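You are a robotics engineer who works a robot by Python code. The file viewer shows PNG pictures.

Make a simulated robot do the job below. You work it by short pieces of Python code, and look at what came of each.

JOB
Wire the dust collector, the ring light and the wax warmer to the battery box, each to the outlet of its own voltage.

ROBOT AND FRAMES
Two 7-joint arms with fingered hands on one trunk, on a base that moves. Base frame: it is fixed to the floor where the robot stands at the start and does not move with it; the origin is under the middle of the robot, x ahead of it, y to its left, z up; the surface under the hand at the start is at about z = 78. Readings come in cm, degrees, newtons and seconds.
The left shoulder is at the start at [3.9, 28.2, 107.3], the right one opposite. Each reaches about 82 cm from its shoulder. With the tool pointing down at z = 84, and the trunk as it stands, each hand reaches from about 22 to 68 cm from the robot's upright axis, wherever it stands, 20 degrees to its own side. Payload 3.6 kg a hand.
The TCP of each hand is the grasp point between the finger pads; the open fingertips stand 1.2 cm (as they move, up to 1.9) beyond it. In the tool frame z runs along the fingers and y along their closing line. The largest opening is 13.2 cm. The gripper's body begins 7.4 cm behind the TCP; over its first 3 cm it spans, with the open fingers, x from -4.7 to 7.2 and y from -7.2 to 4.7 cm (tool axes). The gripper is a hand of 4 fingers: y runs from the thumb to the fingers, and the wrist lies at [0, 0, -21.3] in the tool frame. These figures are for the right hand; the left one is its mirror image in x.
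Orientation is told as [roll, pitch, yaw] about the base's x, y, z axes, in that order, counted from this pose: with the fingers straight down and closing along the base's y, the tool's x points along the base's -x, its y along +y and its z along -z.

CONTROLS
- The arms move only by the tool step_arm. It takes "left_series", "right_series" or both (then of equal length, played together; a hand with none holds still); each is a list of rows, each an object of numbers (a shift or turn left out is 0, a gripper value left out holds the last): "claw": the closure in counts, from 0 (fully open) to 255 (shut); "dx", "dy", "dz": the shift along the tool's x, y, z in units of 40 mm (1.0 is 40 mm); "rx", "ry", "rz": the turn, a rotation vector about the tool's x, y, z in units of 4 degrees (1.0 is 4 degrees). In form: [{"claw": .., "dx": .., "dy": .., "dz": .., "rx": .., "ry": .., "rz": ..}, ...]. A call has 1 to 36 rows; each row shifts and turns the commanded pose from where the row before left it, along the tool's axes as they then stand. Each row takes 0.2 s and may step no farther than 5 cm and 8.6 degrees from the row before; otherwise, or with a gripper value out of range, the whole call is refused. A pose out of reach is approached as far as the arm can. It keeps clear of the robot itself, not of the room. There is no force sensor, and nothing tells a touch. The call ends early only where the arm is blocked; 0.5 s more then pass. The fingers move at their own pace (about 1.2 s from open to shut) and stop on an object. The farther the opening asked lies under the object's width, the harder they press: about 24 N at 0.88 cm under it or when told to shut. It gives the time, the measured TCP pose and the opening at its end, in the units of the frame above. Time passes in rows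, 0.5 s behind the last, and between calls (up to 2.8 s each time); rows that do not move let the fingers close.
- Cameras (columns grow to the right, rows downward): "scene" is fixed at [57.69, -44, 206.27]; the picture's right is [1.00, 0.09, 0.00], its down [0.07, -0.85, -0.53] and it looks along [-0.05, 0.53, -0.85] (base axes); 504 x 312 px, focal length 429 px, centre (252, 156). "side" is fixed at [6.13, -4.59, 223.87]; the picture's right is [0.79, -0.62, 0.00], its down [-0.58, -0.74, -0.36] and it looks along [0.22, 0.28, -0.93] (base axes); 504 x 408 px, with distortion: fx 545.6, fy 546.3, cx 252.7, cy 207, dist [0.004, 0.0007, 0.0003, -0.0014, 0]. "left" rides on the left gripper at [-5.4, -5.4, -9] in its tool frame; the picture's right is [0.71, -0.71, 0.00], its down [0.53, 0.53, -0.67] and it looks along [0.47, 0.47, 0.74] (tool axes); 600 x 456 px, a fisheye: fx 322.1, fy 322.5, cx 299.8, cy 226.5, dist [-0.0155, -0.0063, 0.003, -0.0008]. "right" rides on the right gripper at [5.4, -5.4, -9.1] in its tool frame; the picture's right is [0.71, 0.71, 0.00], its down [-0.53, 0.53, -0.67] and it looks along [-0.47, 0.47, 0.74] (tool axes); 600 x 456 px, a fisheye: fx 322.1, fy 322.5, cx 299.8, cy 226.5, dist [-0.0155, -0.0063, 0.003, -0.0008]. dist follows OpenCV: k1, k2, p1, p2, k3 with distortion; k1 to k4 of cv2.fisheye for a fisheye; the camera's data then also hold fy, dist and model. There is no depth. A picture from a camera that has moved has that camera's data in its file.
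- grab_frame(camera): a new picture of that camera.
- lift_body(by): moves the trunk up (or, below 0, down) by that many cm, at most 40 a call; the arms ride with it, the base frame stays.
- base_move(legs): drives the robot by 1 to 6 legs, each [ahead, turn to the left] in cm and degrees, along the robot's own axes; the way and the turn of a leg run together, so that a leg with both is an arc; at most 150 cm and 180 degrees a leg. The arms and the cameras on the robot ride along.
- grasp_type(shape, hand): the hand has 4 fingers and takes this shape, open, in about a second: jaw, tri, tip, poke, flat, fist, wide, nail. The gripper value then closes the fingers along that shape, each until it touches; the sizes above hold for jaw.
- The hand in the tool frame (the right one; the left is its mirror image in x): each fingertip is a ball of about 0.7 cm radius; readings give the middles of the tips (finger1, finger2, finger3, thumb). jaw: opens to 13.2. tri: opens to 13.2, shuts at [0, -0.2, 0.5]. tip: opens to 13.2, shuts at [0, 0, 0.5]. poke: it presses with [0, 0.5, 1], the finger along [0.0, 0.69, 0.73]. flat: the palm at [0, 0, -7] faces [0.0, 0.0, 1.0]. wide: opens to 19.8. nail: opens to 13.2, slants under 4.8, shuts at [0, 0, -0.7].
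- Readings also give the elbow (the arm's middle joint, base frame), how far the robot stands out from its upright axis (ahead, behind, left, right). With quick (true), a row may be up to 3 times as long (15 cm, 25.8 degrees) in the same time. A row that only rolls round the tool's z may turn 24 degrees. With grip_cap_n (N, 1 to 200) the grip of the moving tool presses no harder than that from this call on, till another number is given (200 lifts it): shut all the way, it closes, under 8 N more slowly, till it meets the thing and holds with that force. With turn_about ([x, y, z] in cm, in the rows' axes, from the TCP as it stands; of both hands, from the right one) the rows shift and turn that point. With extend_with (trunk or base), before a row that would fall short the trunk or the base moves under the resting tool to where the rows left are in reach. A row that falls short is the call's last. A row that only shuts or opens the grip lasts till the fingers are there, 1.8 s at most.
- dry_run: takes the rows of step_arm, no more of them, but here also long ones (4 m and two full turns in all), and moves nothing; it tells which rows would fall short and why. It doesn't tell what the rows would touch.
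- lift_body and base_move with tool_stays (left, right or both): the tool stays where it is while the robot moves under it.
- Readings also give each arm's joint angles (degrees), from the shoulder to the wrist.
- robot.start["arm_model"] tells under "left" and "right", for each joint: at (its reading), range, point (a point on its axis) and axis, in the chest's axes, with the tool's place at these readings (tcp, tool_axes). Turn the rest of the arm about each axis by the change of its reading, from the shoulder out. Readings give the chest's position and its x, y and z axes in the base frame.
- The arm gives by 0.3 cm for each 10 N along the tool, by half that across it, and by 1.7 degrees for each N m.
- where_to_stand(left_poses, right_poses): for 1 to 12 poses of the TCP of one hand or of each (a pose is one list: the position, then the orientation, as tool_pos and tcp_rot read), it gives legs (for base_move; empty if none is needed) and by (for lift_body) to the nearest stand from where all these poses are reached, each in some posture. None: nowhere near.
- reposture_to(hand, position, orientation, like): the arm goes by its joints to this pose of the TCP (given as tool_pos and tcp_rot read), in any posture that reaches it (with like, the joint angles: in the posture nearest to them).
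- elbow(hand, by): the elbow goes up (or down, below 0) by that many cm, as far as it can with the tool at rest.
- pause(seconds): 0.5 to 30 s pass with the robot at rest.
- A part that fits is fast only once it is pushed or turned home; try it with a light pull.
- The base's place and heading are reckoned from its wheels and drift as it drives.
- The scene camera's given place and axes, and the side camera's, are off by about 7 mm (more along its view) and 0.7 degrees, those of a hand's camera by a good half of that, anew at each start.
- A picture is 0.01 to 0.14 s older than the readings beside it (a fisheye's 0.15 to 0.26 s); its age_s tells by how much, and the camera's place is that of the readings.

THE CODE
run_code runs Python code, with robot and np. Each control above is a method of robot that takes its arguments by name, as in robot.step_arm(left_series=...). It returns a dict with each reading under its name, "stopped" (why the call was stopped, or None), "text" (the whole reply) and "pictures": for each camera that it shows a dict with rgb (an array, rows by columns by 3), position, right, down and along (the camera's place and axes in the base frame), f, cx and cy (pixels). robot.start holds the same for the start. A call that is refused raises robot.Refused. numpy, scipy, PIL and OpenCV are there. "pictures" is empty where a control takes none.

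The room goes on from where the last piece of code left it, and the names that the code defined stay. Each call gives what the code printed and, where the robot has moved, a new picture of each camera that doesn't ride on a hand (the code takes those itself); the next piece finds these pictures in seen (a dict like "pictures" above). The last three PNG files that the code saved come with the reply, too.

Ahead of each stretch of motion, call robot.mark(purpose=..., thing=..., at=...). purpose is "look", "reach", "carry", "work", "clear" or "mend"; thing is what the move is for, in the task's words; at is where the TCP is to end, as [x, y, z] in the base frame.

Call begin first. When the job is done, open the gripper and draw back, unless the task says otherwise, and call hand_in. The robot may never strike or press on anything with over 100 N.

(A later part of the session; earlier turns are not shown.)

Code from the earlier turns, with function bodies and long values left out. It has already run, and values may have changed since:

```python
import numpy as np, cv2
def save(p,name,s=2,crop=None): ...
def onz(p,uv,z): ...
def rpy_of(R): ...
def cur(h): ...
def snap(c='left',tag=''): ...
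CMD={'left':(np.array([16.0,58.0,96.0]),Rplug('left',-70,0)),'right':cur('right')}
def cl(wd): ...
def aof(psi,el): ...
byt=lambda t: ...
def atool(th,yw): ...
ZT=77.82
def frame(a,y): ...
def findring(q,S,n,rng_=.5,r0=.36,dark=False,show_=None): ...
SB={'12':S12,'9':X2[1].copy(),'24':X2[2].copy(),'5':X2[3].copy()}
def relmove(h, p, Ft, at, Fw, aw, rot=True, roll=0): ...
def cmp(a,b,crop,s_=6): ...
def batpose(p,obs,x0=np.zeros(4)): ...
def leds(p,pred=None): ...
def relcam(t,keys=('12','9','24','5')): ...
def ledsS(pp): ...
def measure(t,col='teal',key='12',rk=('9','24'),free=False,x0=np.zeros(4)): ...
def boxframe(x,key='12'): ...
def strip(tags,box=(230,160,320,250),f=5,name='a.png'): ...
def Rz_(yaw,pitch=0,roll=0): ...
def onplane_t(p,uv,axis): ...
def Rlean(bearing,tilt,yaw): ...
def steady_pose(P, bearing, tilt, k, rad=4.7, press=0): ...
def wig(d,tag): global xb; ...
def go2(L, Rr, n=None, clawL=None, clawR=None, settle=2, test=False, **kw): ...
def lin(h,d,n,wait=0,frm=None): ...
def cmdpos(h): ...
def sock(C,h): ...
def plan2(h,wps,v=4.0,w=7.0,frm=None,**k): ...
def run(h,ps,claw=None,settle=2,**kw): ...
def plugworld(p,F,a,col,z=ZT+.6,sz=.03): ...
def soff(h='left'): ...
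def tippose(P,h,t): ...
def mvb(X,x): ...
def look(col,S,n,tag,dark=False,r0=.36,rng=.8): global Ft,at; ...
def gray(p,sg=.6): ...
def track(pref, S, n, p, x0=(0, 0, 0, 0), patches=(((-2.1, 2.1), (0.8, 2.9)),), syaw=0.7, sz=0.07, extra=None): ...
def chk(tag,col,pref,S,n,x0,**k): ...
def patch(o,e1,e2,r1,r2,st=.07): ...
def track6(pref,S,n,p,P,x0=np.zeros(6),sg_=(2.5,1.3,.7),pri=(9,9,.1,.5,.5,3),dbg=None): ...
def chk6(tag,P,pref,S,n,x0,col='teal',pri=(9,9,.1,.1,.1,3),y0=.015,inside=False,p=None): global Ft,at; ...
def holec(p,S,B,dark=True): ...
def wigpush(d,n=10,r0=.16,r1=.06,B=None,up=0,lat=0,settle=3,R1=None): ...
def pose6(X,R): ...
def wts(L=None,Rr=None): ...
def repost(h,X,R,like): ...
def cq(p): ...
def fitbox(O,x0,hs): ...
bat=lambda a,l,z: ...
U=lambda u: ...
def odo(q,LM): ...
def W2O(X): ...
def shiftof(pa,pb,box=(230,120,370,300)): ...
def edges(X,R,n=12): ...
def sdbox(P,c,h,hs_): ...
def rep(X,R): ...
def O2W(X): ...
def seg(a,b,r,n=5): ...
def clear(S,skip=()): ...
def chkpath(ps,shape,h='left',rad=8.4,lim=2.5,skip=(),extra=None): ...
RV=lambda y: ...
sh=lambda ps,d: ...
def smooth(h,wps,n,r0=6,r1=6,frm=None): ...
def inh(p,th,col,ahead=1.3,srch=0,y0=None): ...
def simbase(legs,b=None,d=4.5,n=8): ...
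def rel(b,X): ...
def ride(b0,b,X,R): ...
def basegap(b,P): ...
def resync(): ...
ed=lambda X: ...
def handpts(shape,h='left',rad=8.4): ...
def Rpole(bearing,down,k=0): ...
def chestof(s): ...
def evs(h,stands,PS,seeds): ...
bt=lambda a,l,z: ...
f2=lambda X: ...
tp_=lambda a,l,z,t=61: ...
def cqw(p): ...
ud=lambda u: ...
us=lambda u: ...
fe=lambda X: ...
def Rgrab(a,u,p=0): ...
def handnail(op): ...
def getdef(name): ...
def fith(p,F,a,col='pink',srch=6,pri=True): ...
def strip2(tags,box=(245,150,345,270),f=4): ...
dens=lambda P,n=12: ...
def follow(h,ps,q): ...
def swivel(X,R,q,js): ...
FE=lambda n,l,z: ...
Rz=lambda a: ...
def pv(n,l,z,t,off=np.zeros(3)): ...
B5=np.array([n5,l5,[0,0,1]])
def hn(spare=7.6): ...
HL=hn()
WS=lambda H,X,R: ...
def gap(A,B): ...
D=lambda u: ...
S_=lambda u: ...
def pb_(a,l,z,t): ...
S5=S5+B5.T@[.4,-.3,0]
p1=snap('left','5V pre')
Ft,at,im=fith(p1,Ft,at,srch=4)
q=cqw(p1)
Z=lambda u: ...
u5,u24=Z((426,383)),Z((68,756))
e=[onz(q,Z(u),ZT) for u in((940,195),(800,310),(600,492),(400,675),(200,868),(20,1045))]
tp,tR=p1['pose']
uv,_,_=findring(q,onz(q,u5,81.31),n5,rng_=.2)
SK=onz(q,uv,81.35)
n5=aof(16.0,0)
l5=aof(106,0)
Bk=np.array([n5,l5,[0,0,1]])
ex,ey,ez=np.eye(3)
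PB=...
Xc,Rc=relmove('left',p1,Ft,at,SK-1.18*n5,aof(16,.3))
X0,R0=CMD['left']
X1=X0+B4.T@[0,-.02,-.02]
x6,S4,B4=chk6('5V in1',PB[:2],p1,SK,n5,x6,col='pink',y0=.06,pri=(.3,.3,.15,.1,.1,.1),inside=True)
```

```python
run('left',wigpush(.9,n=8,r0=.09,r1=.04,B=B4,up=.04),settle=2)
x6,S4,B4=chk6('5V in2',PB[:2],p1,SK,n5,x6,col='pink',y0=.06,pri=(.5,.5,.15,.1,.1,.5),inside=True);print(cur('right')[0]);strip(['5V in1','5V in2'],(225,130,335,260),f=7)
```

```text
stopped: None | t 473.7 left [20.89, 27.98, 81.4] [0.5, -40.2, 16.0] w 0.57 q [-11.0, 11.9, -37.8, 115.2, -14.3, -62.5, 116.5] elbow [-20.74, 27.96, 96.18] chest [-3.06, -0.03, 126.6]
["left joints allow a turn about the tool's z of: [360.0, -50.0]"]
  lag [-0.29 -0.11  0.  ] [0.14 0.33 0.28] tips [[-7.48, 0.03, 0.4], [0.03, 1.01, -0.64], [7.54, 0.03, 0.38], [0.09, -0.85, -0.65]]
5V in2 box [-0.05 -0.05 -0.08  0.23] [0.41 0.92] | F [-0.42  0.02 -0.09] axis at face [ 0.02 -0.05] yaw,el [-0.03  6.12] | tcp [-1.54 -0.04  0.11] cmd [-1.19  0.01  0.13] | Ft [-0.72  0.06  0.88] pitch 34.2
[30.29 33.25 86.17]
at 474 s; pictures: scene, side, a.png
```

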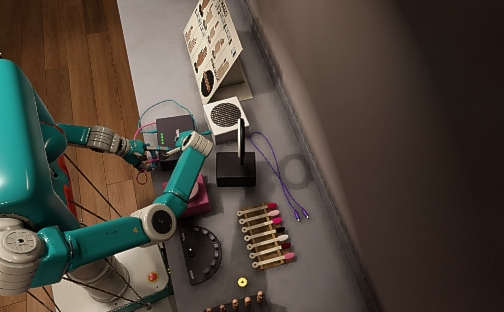

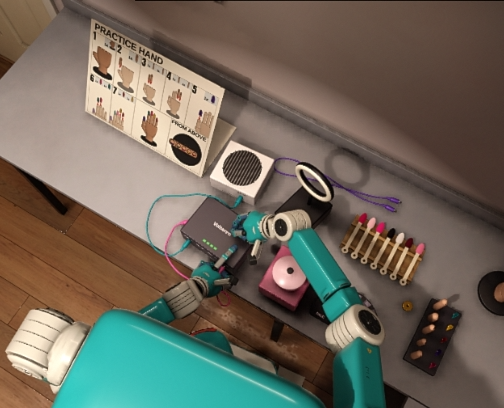

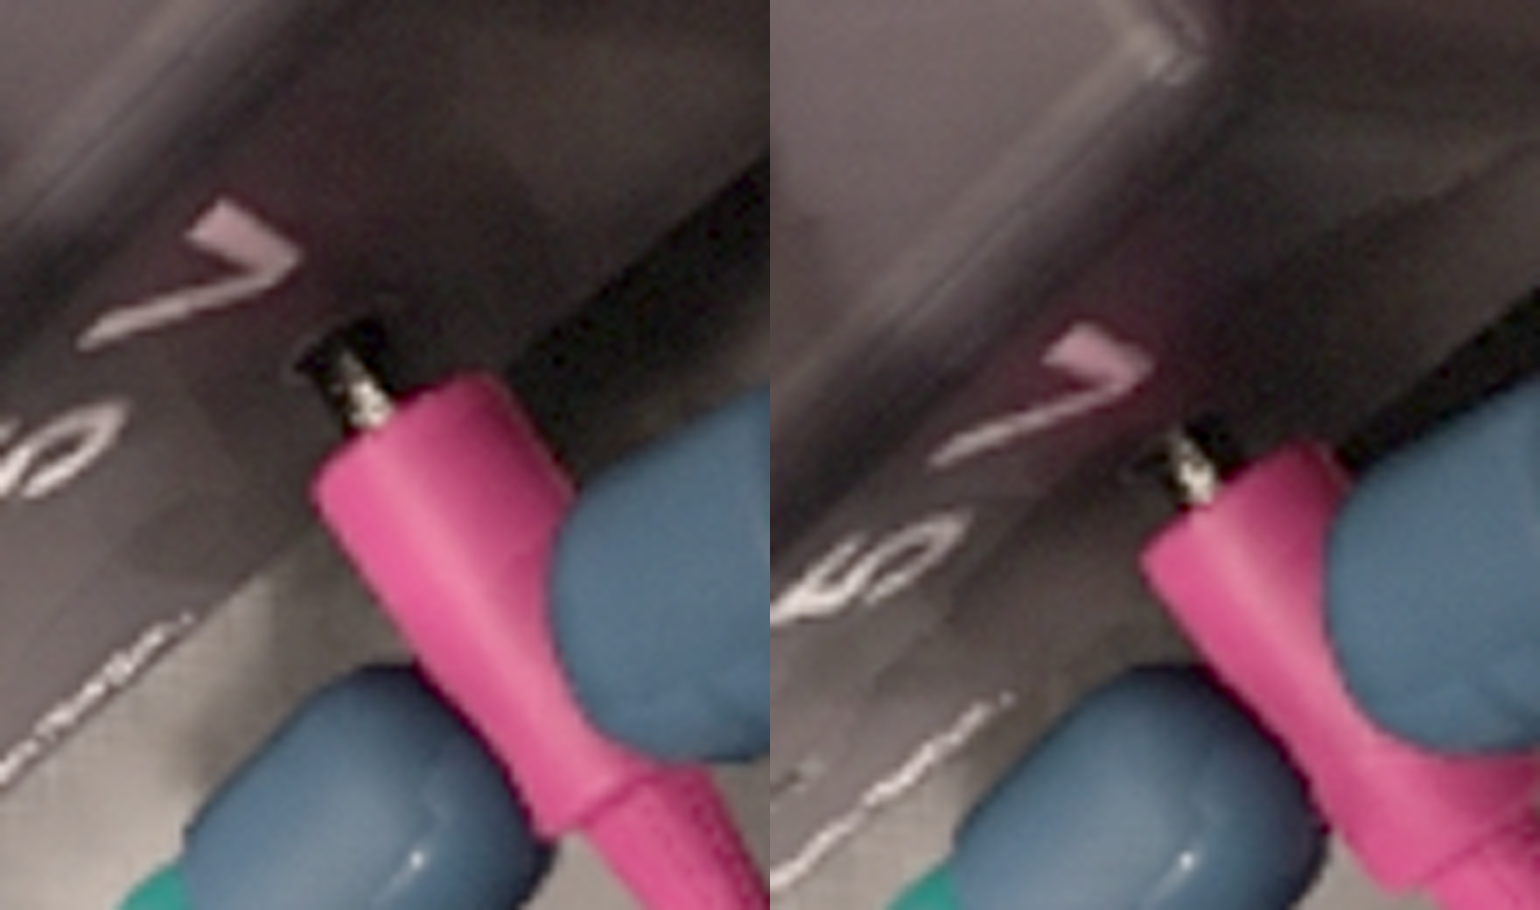

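```python
for t,th,col in (('A 18N',44,'teal'),('push4',44,'teal'),('push7',44,'teal'),('level',43,'teal'),('push8',43,'teal'),('pull2',43,'teal'),('B 18N',48,'teal'),('D aim2',41,'teal'),('D in3',41,'teal'),('D wig',41,'teal'),('D wig2',41,'teal'),('D push',41,'teal'),('D pull',41,'teal')):
    p_=byt(t);a_=atool(th,0);F,a,_=fith(p_,np.array([0,0,-.6])+1.5*a_,a_,col,srch=10);print('      spare',p_['tips'][[0,2]][:,[0,2]].ravel(),'tips z',p_['tips'][[1,3],2])
fith(byt('5V in2'),Ft,at,srch=3);strip(['level','push8','D wig2','D push'],(245,160,345,280),f=4)
```

```text
A 18N F [-1.39 -0.01  0.43] pitch 38.1 yaw 0.3 offset -0.28 ahead 1.54 y -0.02 width 0.59 score 49
      spare [-8.79 -0.24  7.91  0.35] tips z [-0.69 -0.81]
push4 F [-1.34  0.01  0.31] pitch 36.4 yaw -0.0 offset -0.31 ahead 1.44 y 0.01 width 0.68 score 47
      spare [-8.01  0.27  7.46  0.4 ] tips z [-0.79 -0.81]
push7 F [-1.22  0.04  0.42] pitch 41.1 yaw -0.1 offset -0.25 ahead 1.39 y 0.04 width 0.55 score 47
      spare [-7.66  0.37  7.46  0.4 ] tips z [-0.81 -0.83]
level F [-1.26  0.04  0.49] pitch 40.4 yaw 0.0 offset -0.21 ahead 1.47 y 0.04 width 0.55 score 47
      spare [-7.66  0.37  7.46  0.4 ] tips z [-0.81 -0.83]
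push8 F [-1.15  0.05  0.48] pitch 43.2 yaw 0.2 offset -0.22 ahead 1.37 y 0.04 width 0.55 score 47
      spare [-7.66  0.37  7.46  0.4 ] tips z [-0.81 -0.83]
pull2 F [-1.26 -0.02  0.63] pitch 43.3 yaw -0.1 offset -0.19 ahead 1.56 y -0.02 width 0.54 score 46
      spare [-7.66  0.37  7.46  0.4 ] tips z [-0.66 -0.7 ]
B 18N F [-1.1  -0.02  0.51] pitch 48.9 yaw -0.1 offset -0.29 ahead 1.34 y -0.02 width 0.51 score 50
      spare [-8.41  0.08  7.85  0.25] tips z [-0.72 -0.83]
D aim2 F [-1.29  0.08  0.4 ] pitch 39.6 yaw 0.1 offset -0.28 ahead 1.44 y 0.08 width 0.51 score 48
      spare [-8.18  0.1   7.48  0.34] tips z [-0.54 -0.76]
D in3 F [-1.32  0.05  0.14] pitch 36.8 yaw -0.4 offset -0.44 ahead 1.33 y 0.06 width 0.50 score 47
      spare [-8.35  0.16  7.48  0.34] tips z [-0.71 -0.71]
D wig F [-1.25  0.06  0.21] pitch 40.5 yaw -0.1 offset -0.43 ahead 1.28 y 0.07 width 0.50 score 47
      spare [-8.35  0.16  7.48  0.34] tips z [-0.71 -0.71]
D wig2 F [-1.21  0.08 -0.01] pitch 39.5 yaw -0.2 offset -0.55 ahead 1.12 y 0.08 width 0.34 score 46
      spare [-8.35  0.16  7.48  0.34] tips z [-0.83 -0.82]
D push F [-1.13  0.03 -0.1 ] pitch 43.3 yaw -0.2 offset -0.63 ahead 0.96 y 0.04 width 0.28 score 43
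      spare [-8.35  0.16  7.48  0.34] tips z [-0.95 -0.82]
D pull F [-1.16  0.06  0.3 ] pitch 46.1 yaw 0.0 offset -0.42 ahead 1.23 y 0.06 width 0.48 score 47
      spare [-8.35  0.16  7.48  0.34] tips z [-0.89 -0.68]
5V in2 F [-0.69  0.08  0.91] pitch 34.6 yaw 0.1 offset 0.60 ahead 1.26 y 0.08 width 0.46 score 41
at 474 s; pictures: a.png
```

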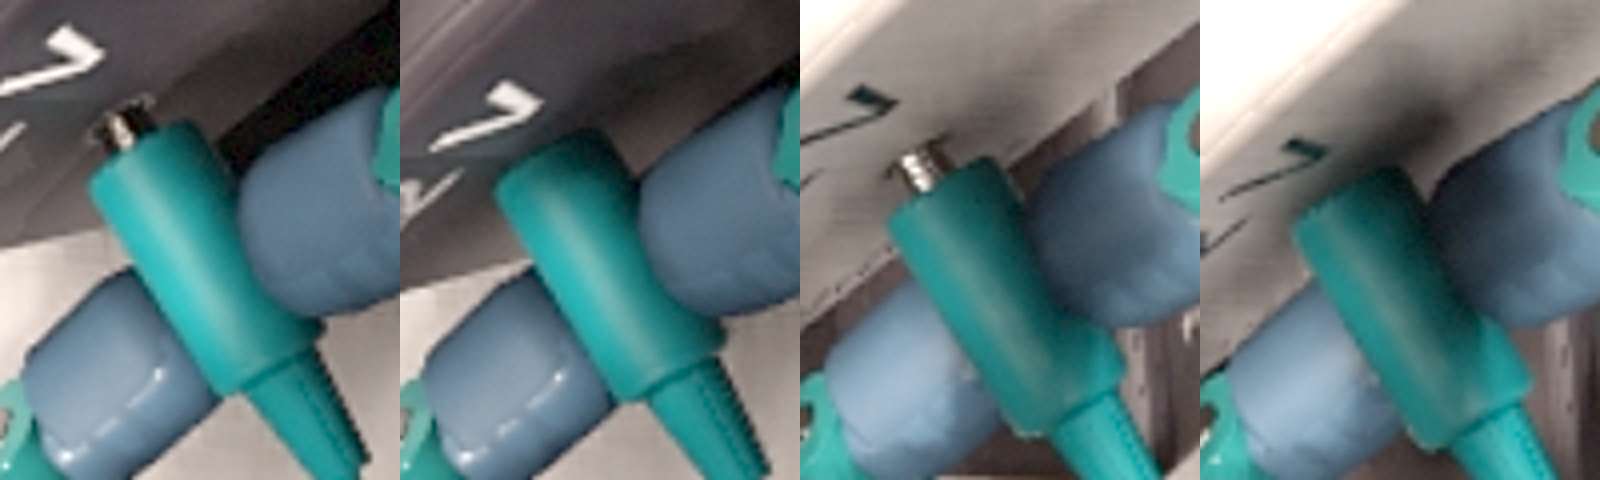

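```python
robot.mark(purpose='mend',thing='pink plug in the 5 V outlet (re-seat the pinch)',at=[float(v) for v in cur('left')[0]+[0,0,-.55]])
run('left',lin('left',B4.T@[-.4,0,0],2),settle=2)
x6,S4,B4=chk6('5V un',PB[:2],p1,SK,n5,x6,col='pink',y0=.06,pri=(.5,.5,.15,.1,.1,.5),inside=True);fith(byt('5V un'),Ft,at,srch=0);strip(['5V in2','5V un'],(225,130,335,260),f=7)
```

```text
stopped: None | t 474.7 left [20.87, 27.96, 81.44] [0.4, -40.5, 16.0] w 0.55 q [-11.3, 12.0, -37.9, 115.4, -14.5, -62.1, 116.5] elbow [-21.12, 27.8, 96.06] chest [-3.2, -0.17, 126.68]
["left joints allow a turn about the tool's z of: [360.0, -50.0]"]
  lag [ 0.08 -0.02  0.04] [0.15 0.02 0.22] tips [[-7.48, 0.03, 0.4], [0.03, 1.01, -0.64], [7.54, 0.03, 0.38], [0.09, -0.85, -0.65]]
5V un box [ 0.1   0.32 -0.7  -1.02] [0.57 1.08] | F [-0.61 -0.35  0.56] axis at face [-0.33  0.62] yaw,el [1.17 5.37] | tcp [-1.73 -0.43  0.79] cmd [-1.73 -0.4   0.75] | Ft [-0.71  0.06  0.91] pitch 35.0
5V un F [-0.69  0.08  0.93] pitch 35.3 yaw 0.2 offset 0.61 ahead 1.28 y 0.07 width 0.46 score 42
at 475 s; pictures: scene, side, a.png
```

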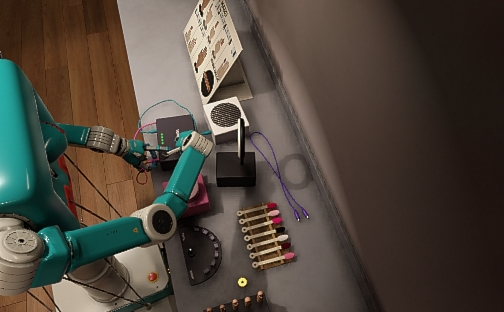

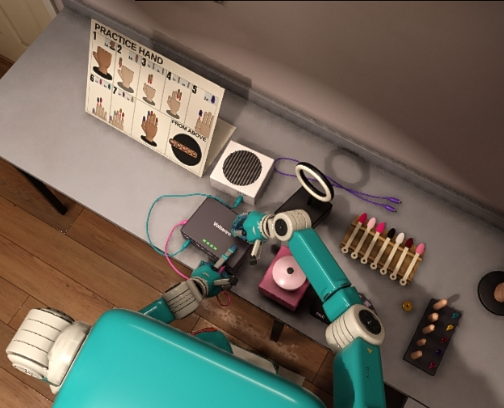

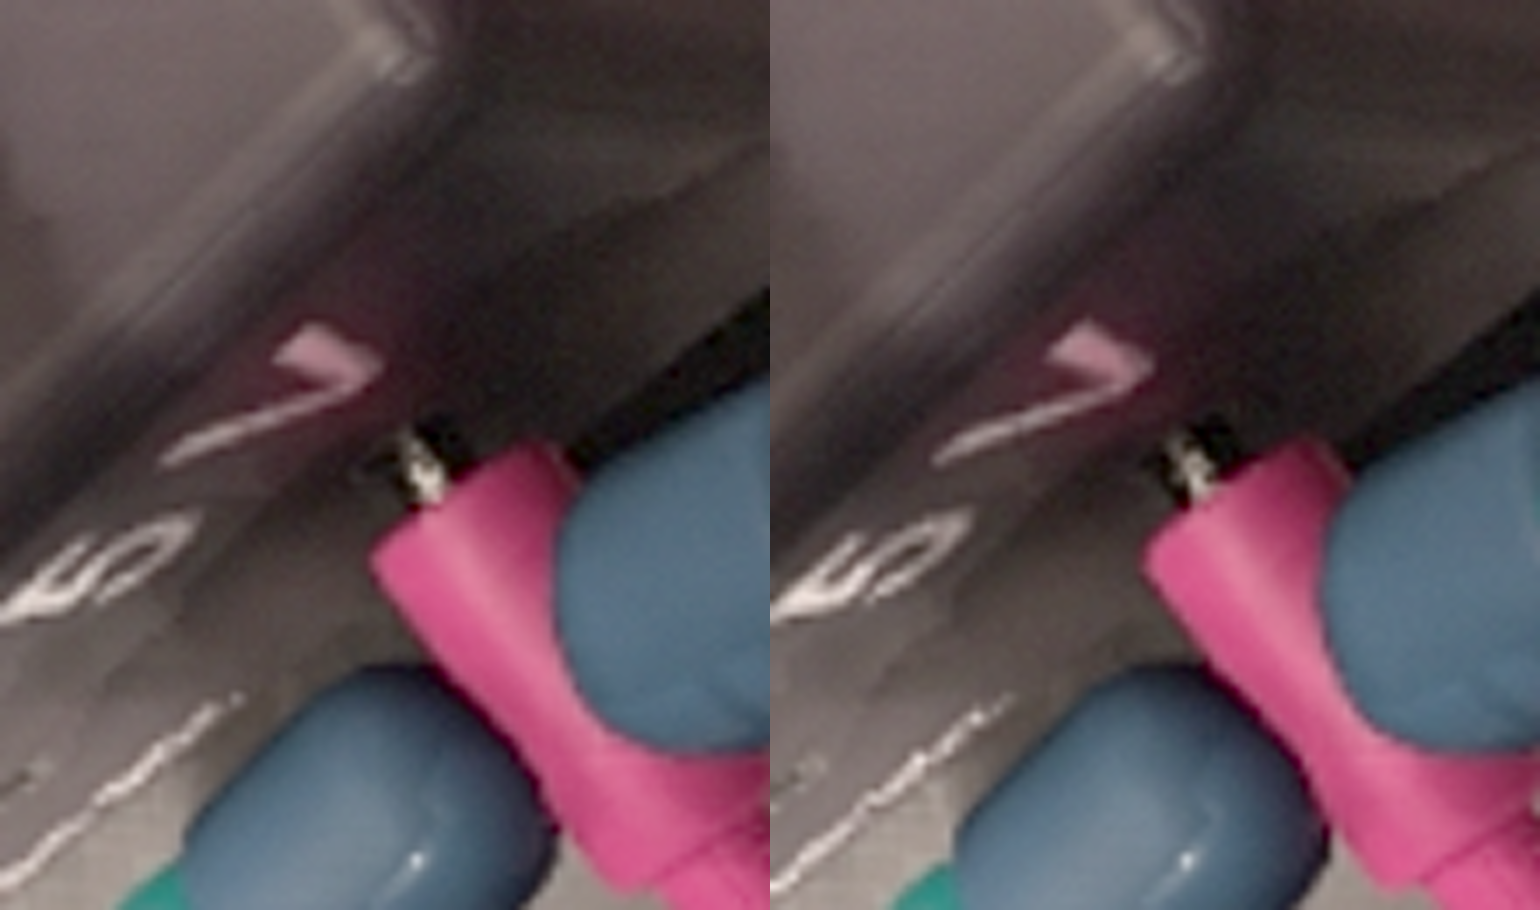

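```python
pu=byt('5V un');Ft,at,_=fith(pu,Ft,at,srch=0);tp,tR=pu['pose'];Fw,aw=tp+tR@Ft,tR@at;B4=Bk
a2=atool(42.5,0);F2=np.array([0,.07,-.3])+1.3*a2-.05*np.array([a2[2],0,-a2[0]])
Xc,Rc=relmove('left',pu,F2,a2,Fw,aw);Xc=Xc+.08*n5;print(Bk@(Xc-CMD['left'][0]),rpy_of(Rc))
A=[CMD['left']]+smooth('left',[(Xc,Rc)],7,1,2);print([round(min(clear(WS(HL,X-Bk.T@[.6,-.2,0],R)).values()),2) for X,R in A])
run('left',A,settle=3,grip_cap_n=3)
pa=snap('left','5V reseat');Ft,at,im=fith(pa,F2+[.1,0,.1],a2,srch=8);tp,tR=pa['pose'];print('F',Bk@(tp+tR@Ft-SK),'yaw,el',np.degrees(Bk@tR@at)[1:]);strip(['5V un','5V reseat'],(225,130,345,270),f=6)
```

```text
5V un F [-0.69  0.08  0.93] pitch 35.3 yaw 0.2 offset 0.61 ahead 1.28 y 0.07 width 0.46 score 42
[ 0.14  0.01 -0.63] [ -0.14 -47.64  16.28]
[0.82, 0.84, 0.86, 0.88, 0.89, 0.9, 0.91, 0.91]
stopped: None | t 477.0 left [20.86, 27.88, 81.15] [0.0, -47.5, 16.2] w 0.77 q [-14.9, 12.3, -38.1, 113.2, -20.4, -50.7, 119.7] elbow [-23.01, 26.78, 96.28] chest [-3.24, -0.19, 126.68]
["left joints allow a turn about the tool's z of: [360.0, -60.0]"]
  lag [-0.07 -0.14  0.38] [0.05 0.16 0.02] tips [[-8.54, 0.0, -0.06], [-0.04, 1.05, -0.68], [8.66, 0.06, -0.22], [0.03, -0.94, -0.79]]
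5V reseat F [-0.87  0.05  0.62] pitch 34.7 yaw -0.2 offset 0.26 ahead 1.24 y 0.05 width 0.59 score 40
F [-0.56 -0.15  0.03] yaw,el [ 0.07 12.71]
at 477 s; pictures: scene, side, a.png
```

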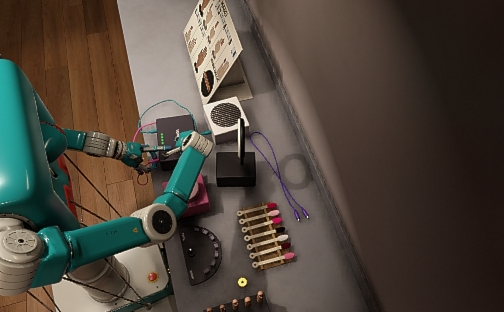

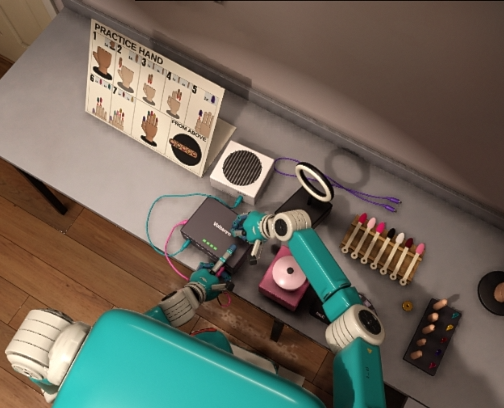

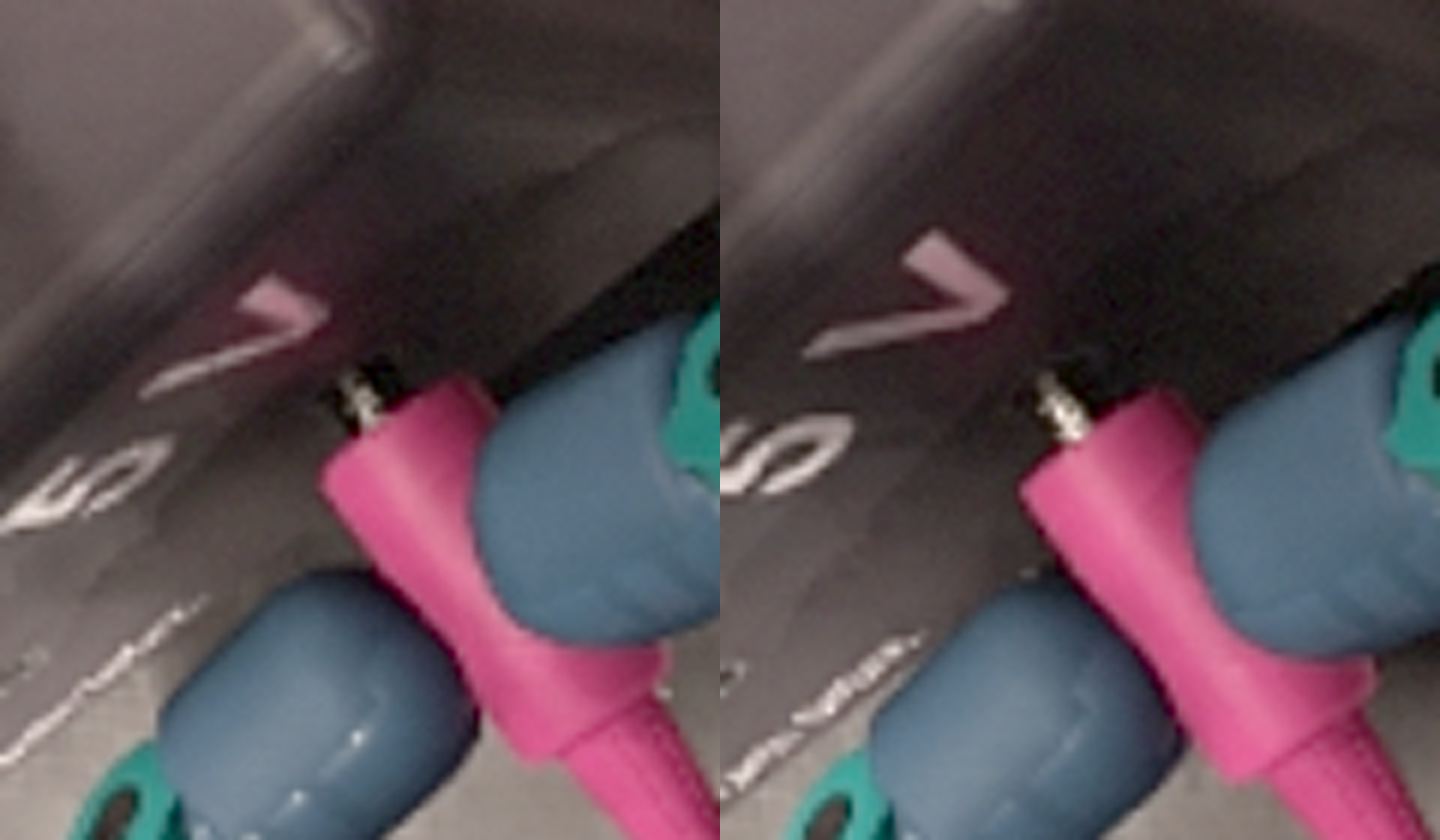

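```python
X0,R0=CMD['left']
run('left',[(X0,R0)]*8,claw=[cl(1.5)]*3+[255]*5,settle=1,grip_cap_n=8)
pa=snap('left','5V reseat2');Ft,at,im=fith(pa,Ft-[.15,0,.15],at,srch=8);tp,tR=pa['pose'];print('F',Bk@(tp+tR@Ft-SK),'yaw,el',np.degrees(Bk@tR@at)[1:]);strip(['5V reseat','5V reseat2'],(225,130,345,270),f=6)
```

```text
stopped: None | t 479.9 left [20.95, 27.91, 80.75] [0.0, -47.4, 16.2] w 0.85 q [-14.8, 12.2, -38.0, 112.6, -20.5, -50.4, 119.8] elbow [-22.53, 26.67, 96.73] chest [-3.19, -0.16, 126.68]
["left joints allow a turn about the tool's z of: [360.0, -60.0]"]
  lag [ 0.02 -0.11 -0.02] [0.02 0.26 0.02] tips [[-7.68, -0.03, 0.36], [-0.04, 1.05, -0.68], [7.79, -0.03, 0.27], [0.03, -0.97, -0.69]]
5V reseat2 F [-1.09  0.03  0.2 ] pitch 43.9 yaw 0.1 offset -0.39 ahead 1.13 y 0.03 width 0.62 score 45
F [-0.63 -0.14  0.08] yaw,el [0.33 3.48]
at 480 s; pictures: scene, side, a.png
```

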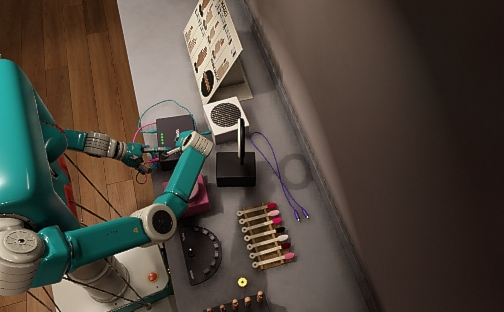

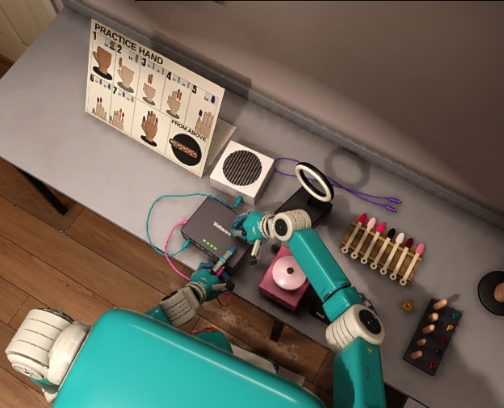

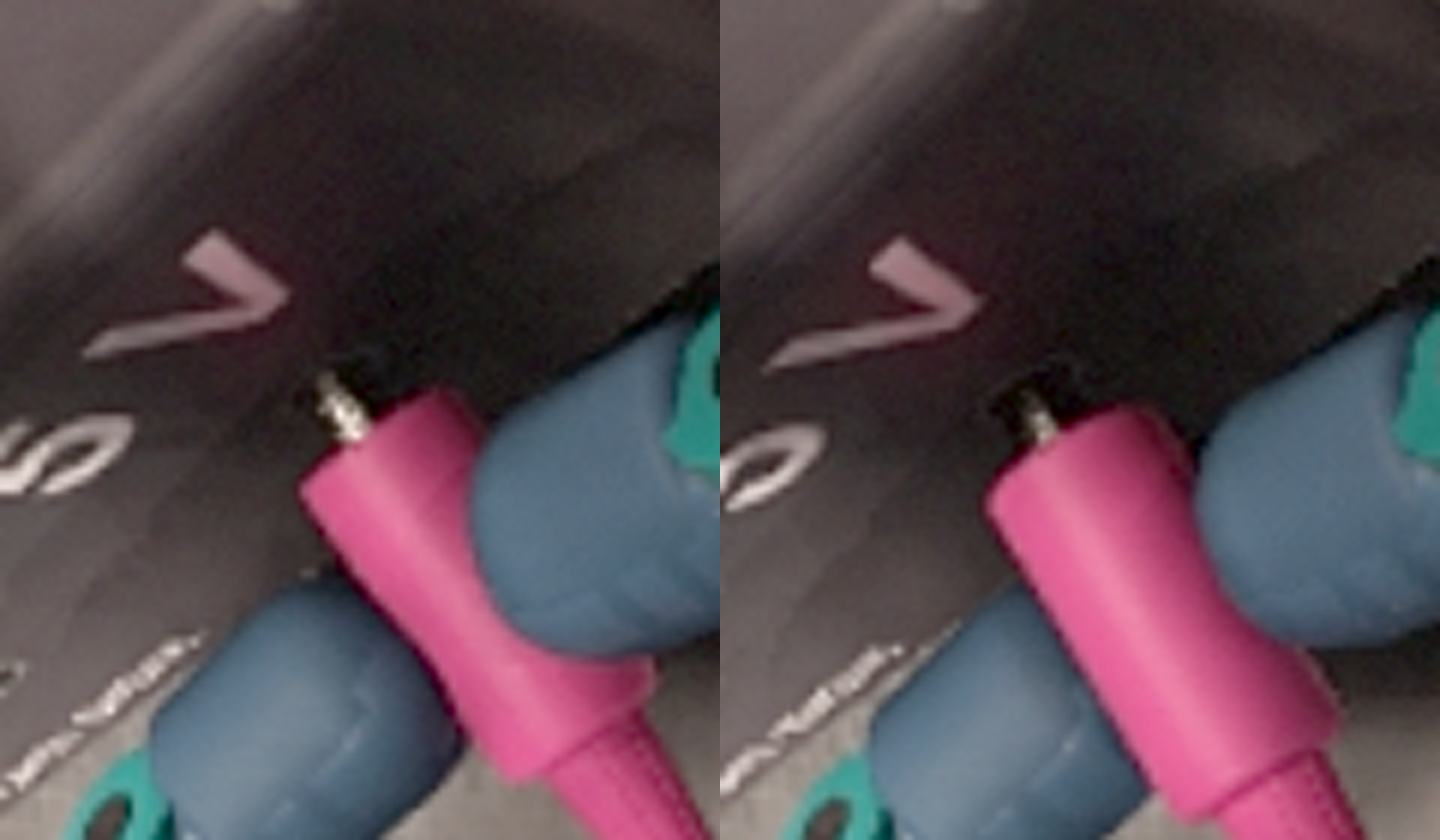

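```python
X0,R0=CMD['left'];X1=X0+Bk.T@[-.36,.03,.27]
run('left',[(X0,R0),(X0,R0),((X0+X1)/2,R0)]+[(X1,R0)]*7,claw=[cl(1.5)]*5+[255]*5,settle=1,grip_cap_n=24)
pa=snap('left','5V reseat3');Ft,at,im=fith(pa,Ft+[-.05,0,.43],at,srch=8);tp,tR=pa['pose'];print('F',Bk@(tp+tR@Ft-SK),'yaw,el',np.degrees(Bk@tR@at)[1:]);strip(['5V reseat2','5V reseat3'],(225,130,345,270),f=6)
```

```text
stopped: None | t 483.3 left [20.71, 27.9, 80.98] [0.0, -47.4, 16.2] w 0.74 q [-15.3, 12.5, -38.1, 113.5, -20.5, -50.6, 119.6] elbow [-23.25, 26.95, 96.45] chest [-3.2, -0.16, 126.68]
["left joints allow a turn about the tool's z of: [360.0, -60.0]"]
  lag [ 0.14 -0.05 -0.06] [0.02 0.26 0.02] tips [[-7.77, 0.07, 0.32], [-0.04, 1.05, -0.68], [7.61, 0.1, 0.4], [0.03, -0.97, -0.69]]
5V reseat3 F [-1.1   0.03  0.65] pitch 44.7 yaw -0.1 offset -0.09 ahead 1.45 y 0.03 width 0.62 score 46
F [-0.66 -0.12  0.  ] yaw,el [0.17 2.69]
at 483 s; pictures: scene, side, a.png
```

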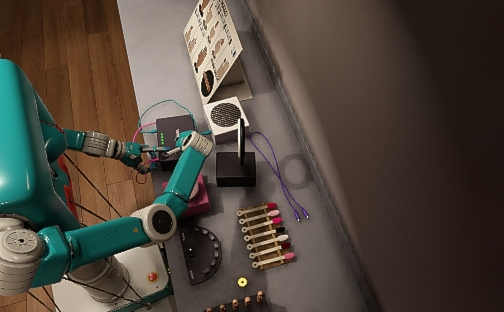

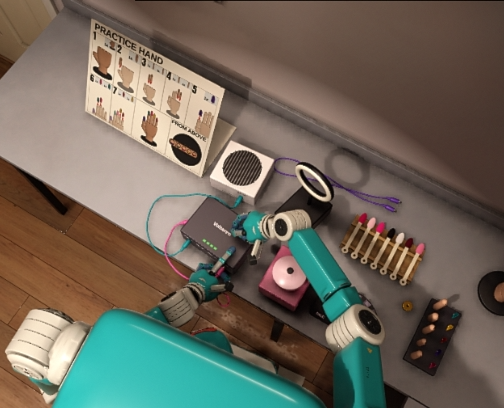

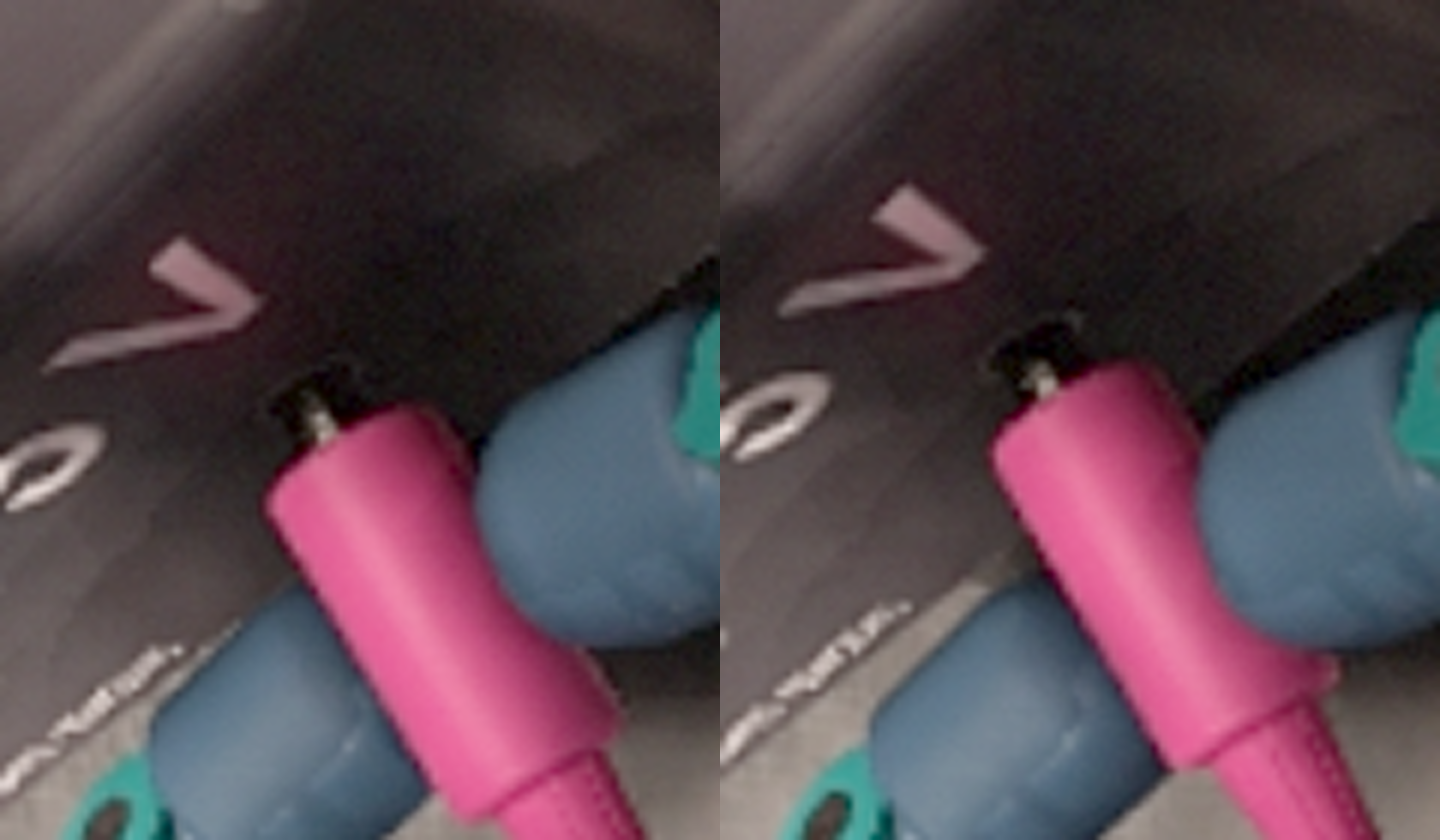

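```python
robot.mark(purpose='work',thing='pink plug in the 5 V outlet (press home)',at=[float(v) for v in cur('left')[0]+.45*n5])
run('left',wigpush(1.2,n=8,r0=.04,r1=.04,B=Bk,up=.14,lat=.04),settle=2)
pa=snap('left','5V push');Ft,at,im=fith(pa,Ft-.15*at,at,srch=8);tp,tR=pa['pose'];print('F',Bk@(tp+tR@Ft-SK),'yaw,el',np.degrees(Bk@tR@at)[1:],cur('right')[0]);strip(['5V reseat3','5V push'],(225,130,345,270),f=6)
```

```text
stopped: None | t 485.4 left [21.33, 28.12, 81.12] [0.3, -47.0, 16.0] w 0.78 q [-13.5, 12.5, -38.2, 112.8, -19.7, -51.9, 119.9] elbow [-22.44, 26.9, 96.39] chest [-3.17, -0.07, 126.61]
["left joints allow a turn about the tool's z of: [360.0, -50.0]"]
  lag [-0.39 -0.2  -0.06] [0.11 0.7  0.04] tips [[-7.48, 0.0, 0.35], [0.02, 0.97, -0.64], [7.55, -0.03, 0.32], [0.01, -1.0, -0.76]]
5V push F [-1.03 -0.01  0.47] pitch 47.0 yaw -0.1 offset -0.23 ahead 1.26 y -0.01 width 0.57 score 37
F [-0.12 -0.    0.17] yaw,el [ 0.16 -0.  ] [30.29 33.25 86.17]
at 485 s; pictures: scene, side, a.png
```

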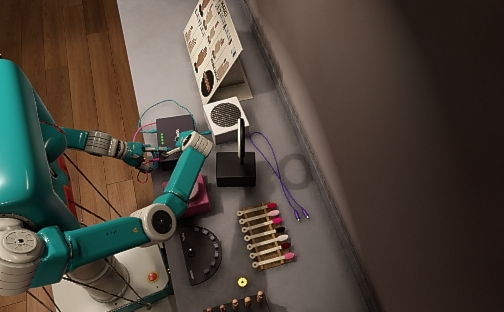

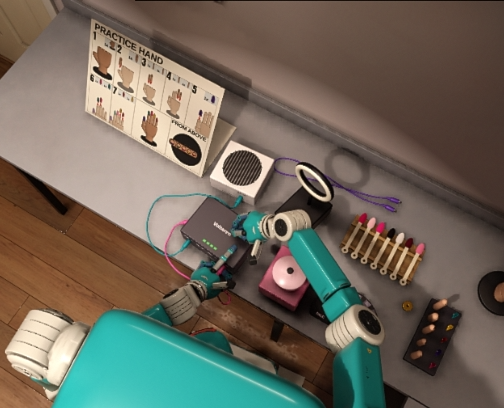

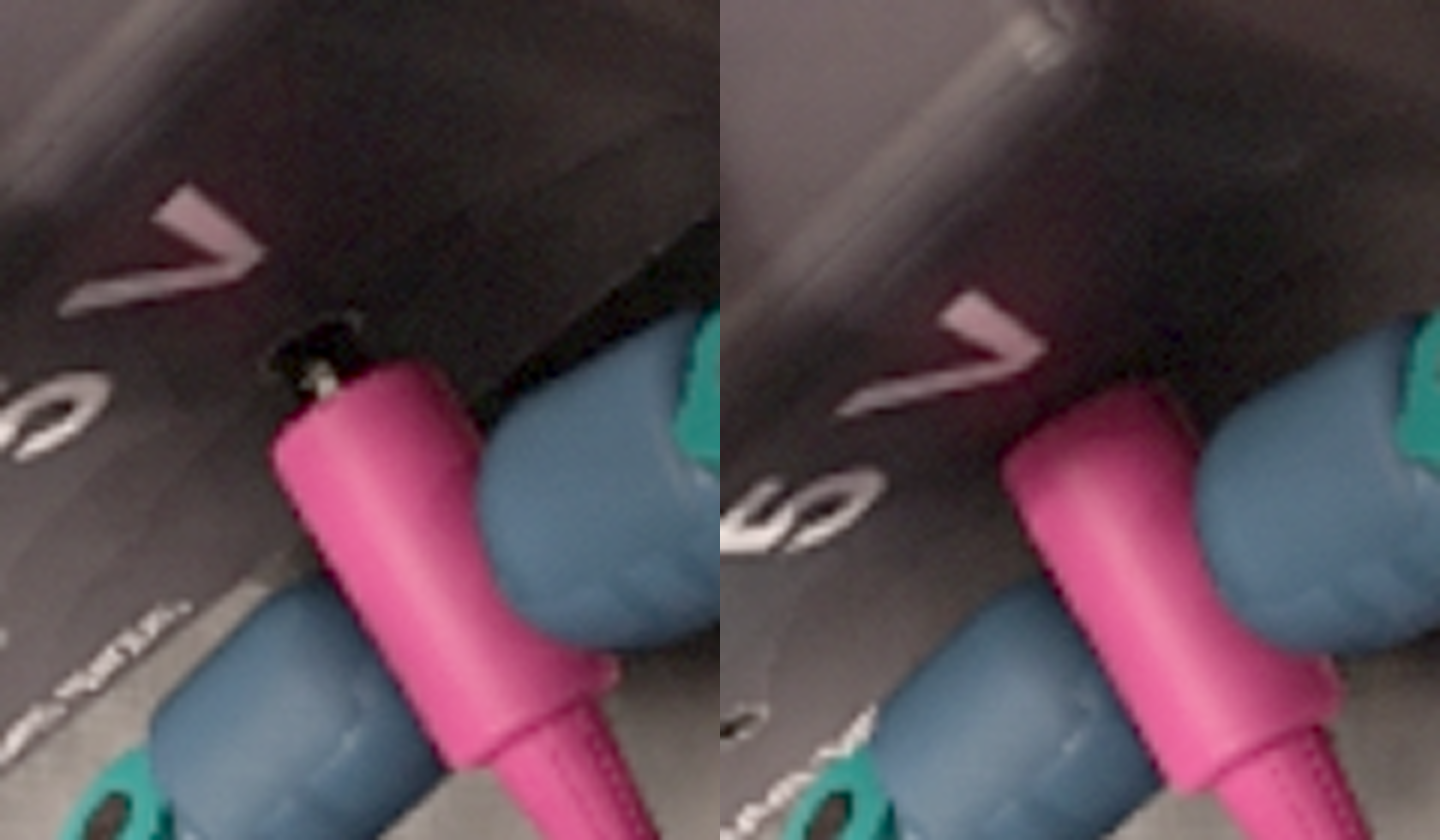

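```python
robot.mark(purpose='work',thing='pink plug in the 5 V outlet (light pull)',at=[float(v) for v in cur('left')[0]-.3*n5])
go2(lin('left',Bk.T@[-1.05,-.08,-.04],4),lin('right',[0,0,.5],4),settle=2)
pa=snap('left','5V pull');Ft,at,im=fith(pa,Ft+.2*at,at,srch=6);tp,tR=pa['pose'];print('F',Bk@(tp+tR@Ft-SK));strip(['5V push','5V pull'],(225,130,345,270),f=6);save(pa,'c.png',2)
pd=snap('side','d21');ps_=snap('scene','s21');save(pd,'b.png',8,(130,180,280,320))
```

```text
stopped: None | t 486.7 left [21.05, 28.17, 81.23] [0.0, -47.6, 16.1] w 0.63 q [-14.5, 12.6, -38.2, 113.4, -20.3, -51.0, 119.9] elbow [-22.84, 26.99, 96.32] chest [-2.98, 0.15, 126.6]
["left joints allow a turn about the tool's z of: [360.0, -60.0]", "right joints allow a turn about the tool's z of: [180.0, -160.0]"]
  lag [0.32 0.22 0.09] [ 0.08  0.06 -0.08] tips [[-7.48, 0.0, 0.35], [0.02, 0.97, -0.64], [7.55, -0.03, 0.32], [-0.03, -1.06, -0.69]]
stopped: None | t 486.7 right [30.3, 33.26, 86.18] [31.5, 27.4, -2.1] w 0.0 q [53.3, 1.0, -56.2, 51.6, 78.0, -54.4, -10.7] elbow [32.25, -5.78, 108.48] chest [-2.98, 0.15, 126.6]
["left joints allow a turn about the tool's z of: [360.0, -60.0]", "right joints allow a turn about the tool's z of: [180.0, -160.0]"]
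  lag [0.07 0.12 0.64] [ 0.74  0.34 -0.02] tips [[0.62, -0.01, 0.67], [-0.03, 0.49, 0.52], [-0.52, 0.0, 0.41], [-0.03, -0.46, 0.39]]
5V pull F [-1.04 -0.05  0.71] pitch 49.7 yaw -0.1 offset -0.14 ahead 1.44 y -0.05 width 0.63 score 34
F [-0.16 -0.02  0.16]
at 487 s; pictures: scene, side, a.png, c.png, b.png
```

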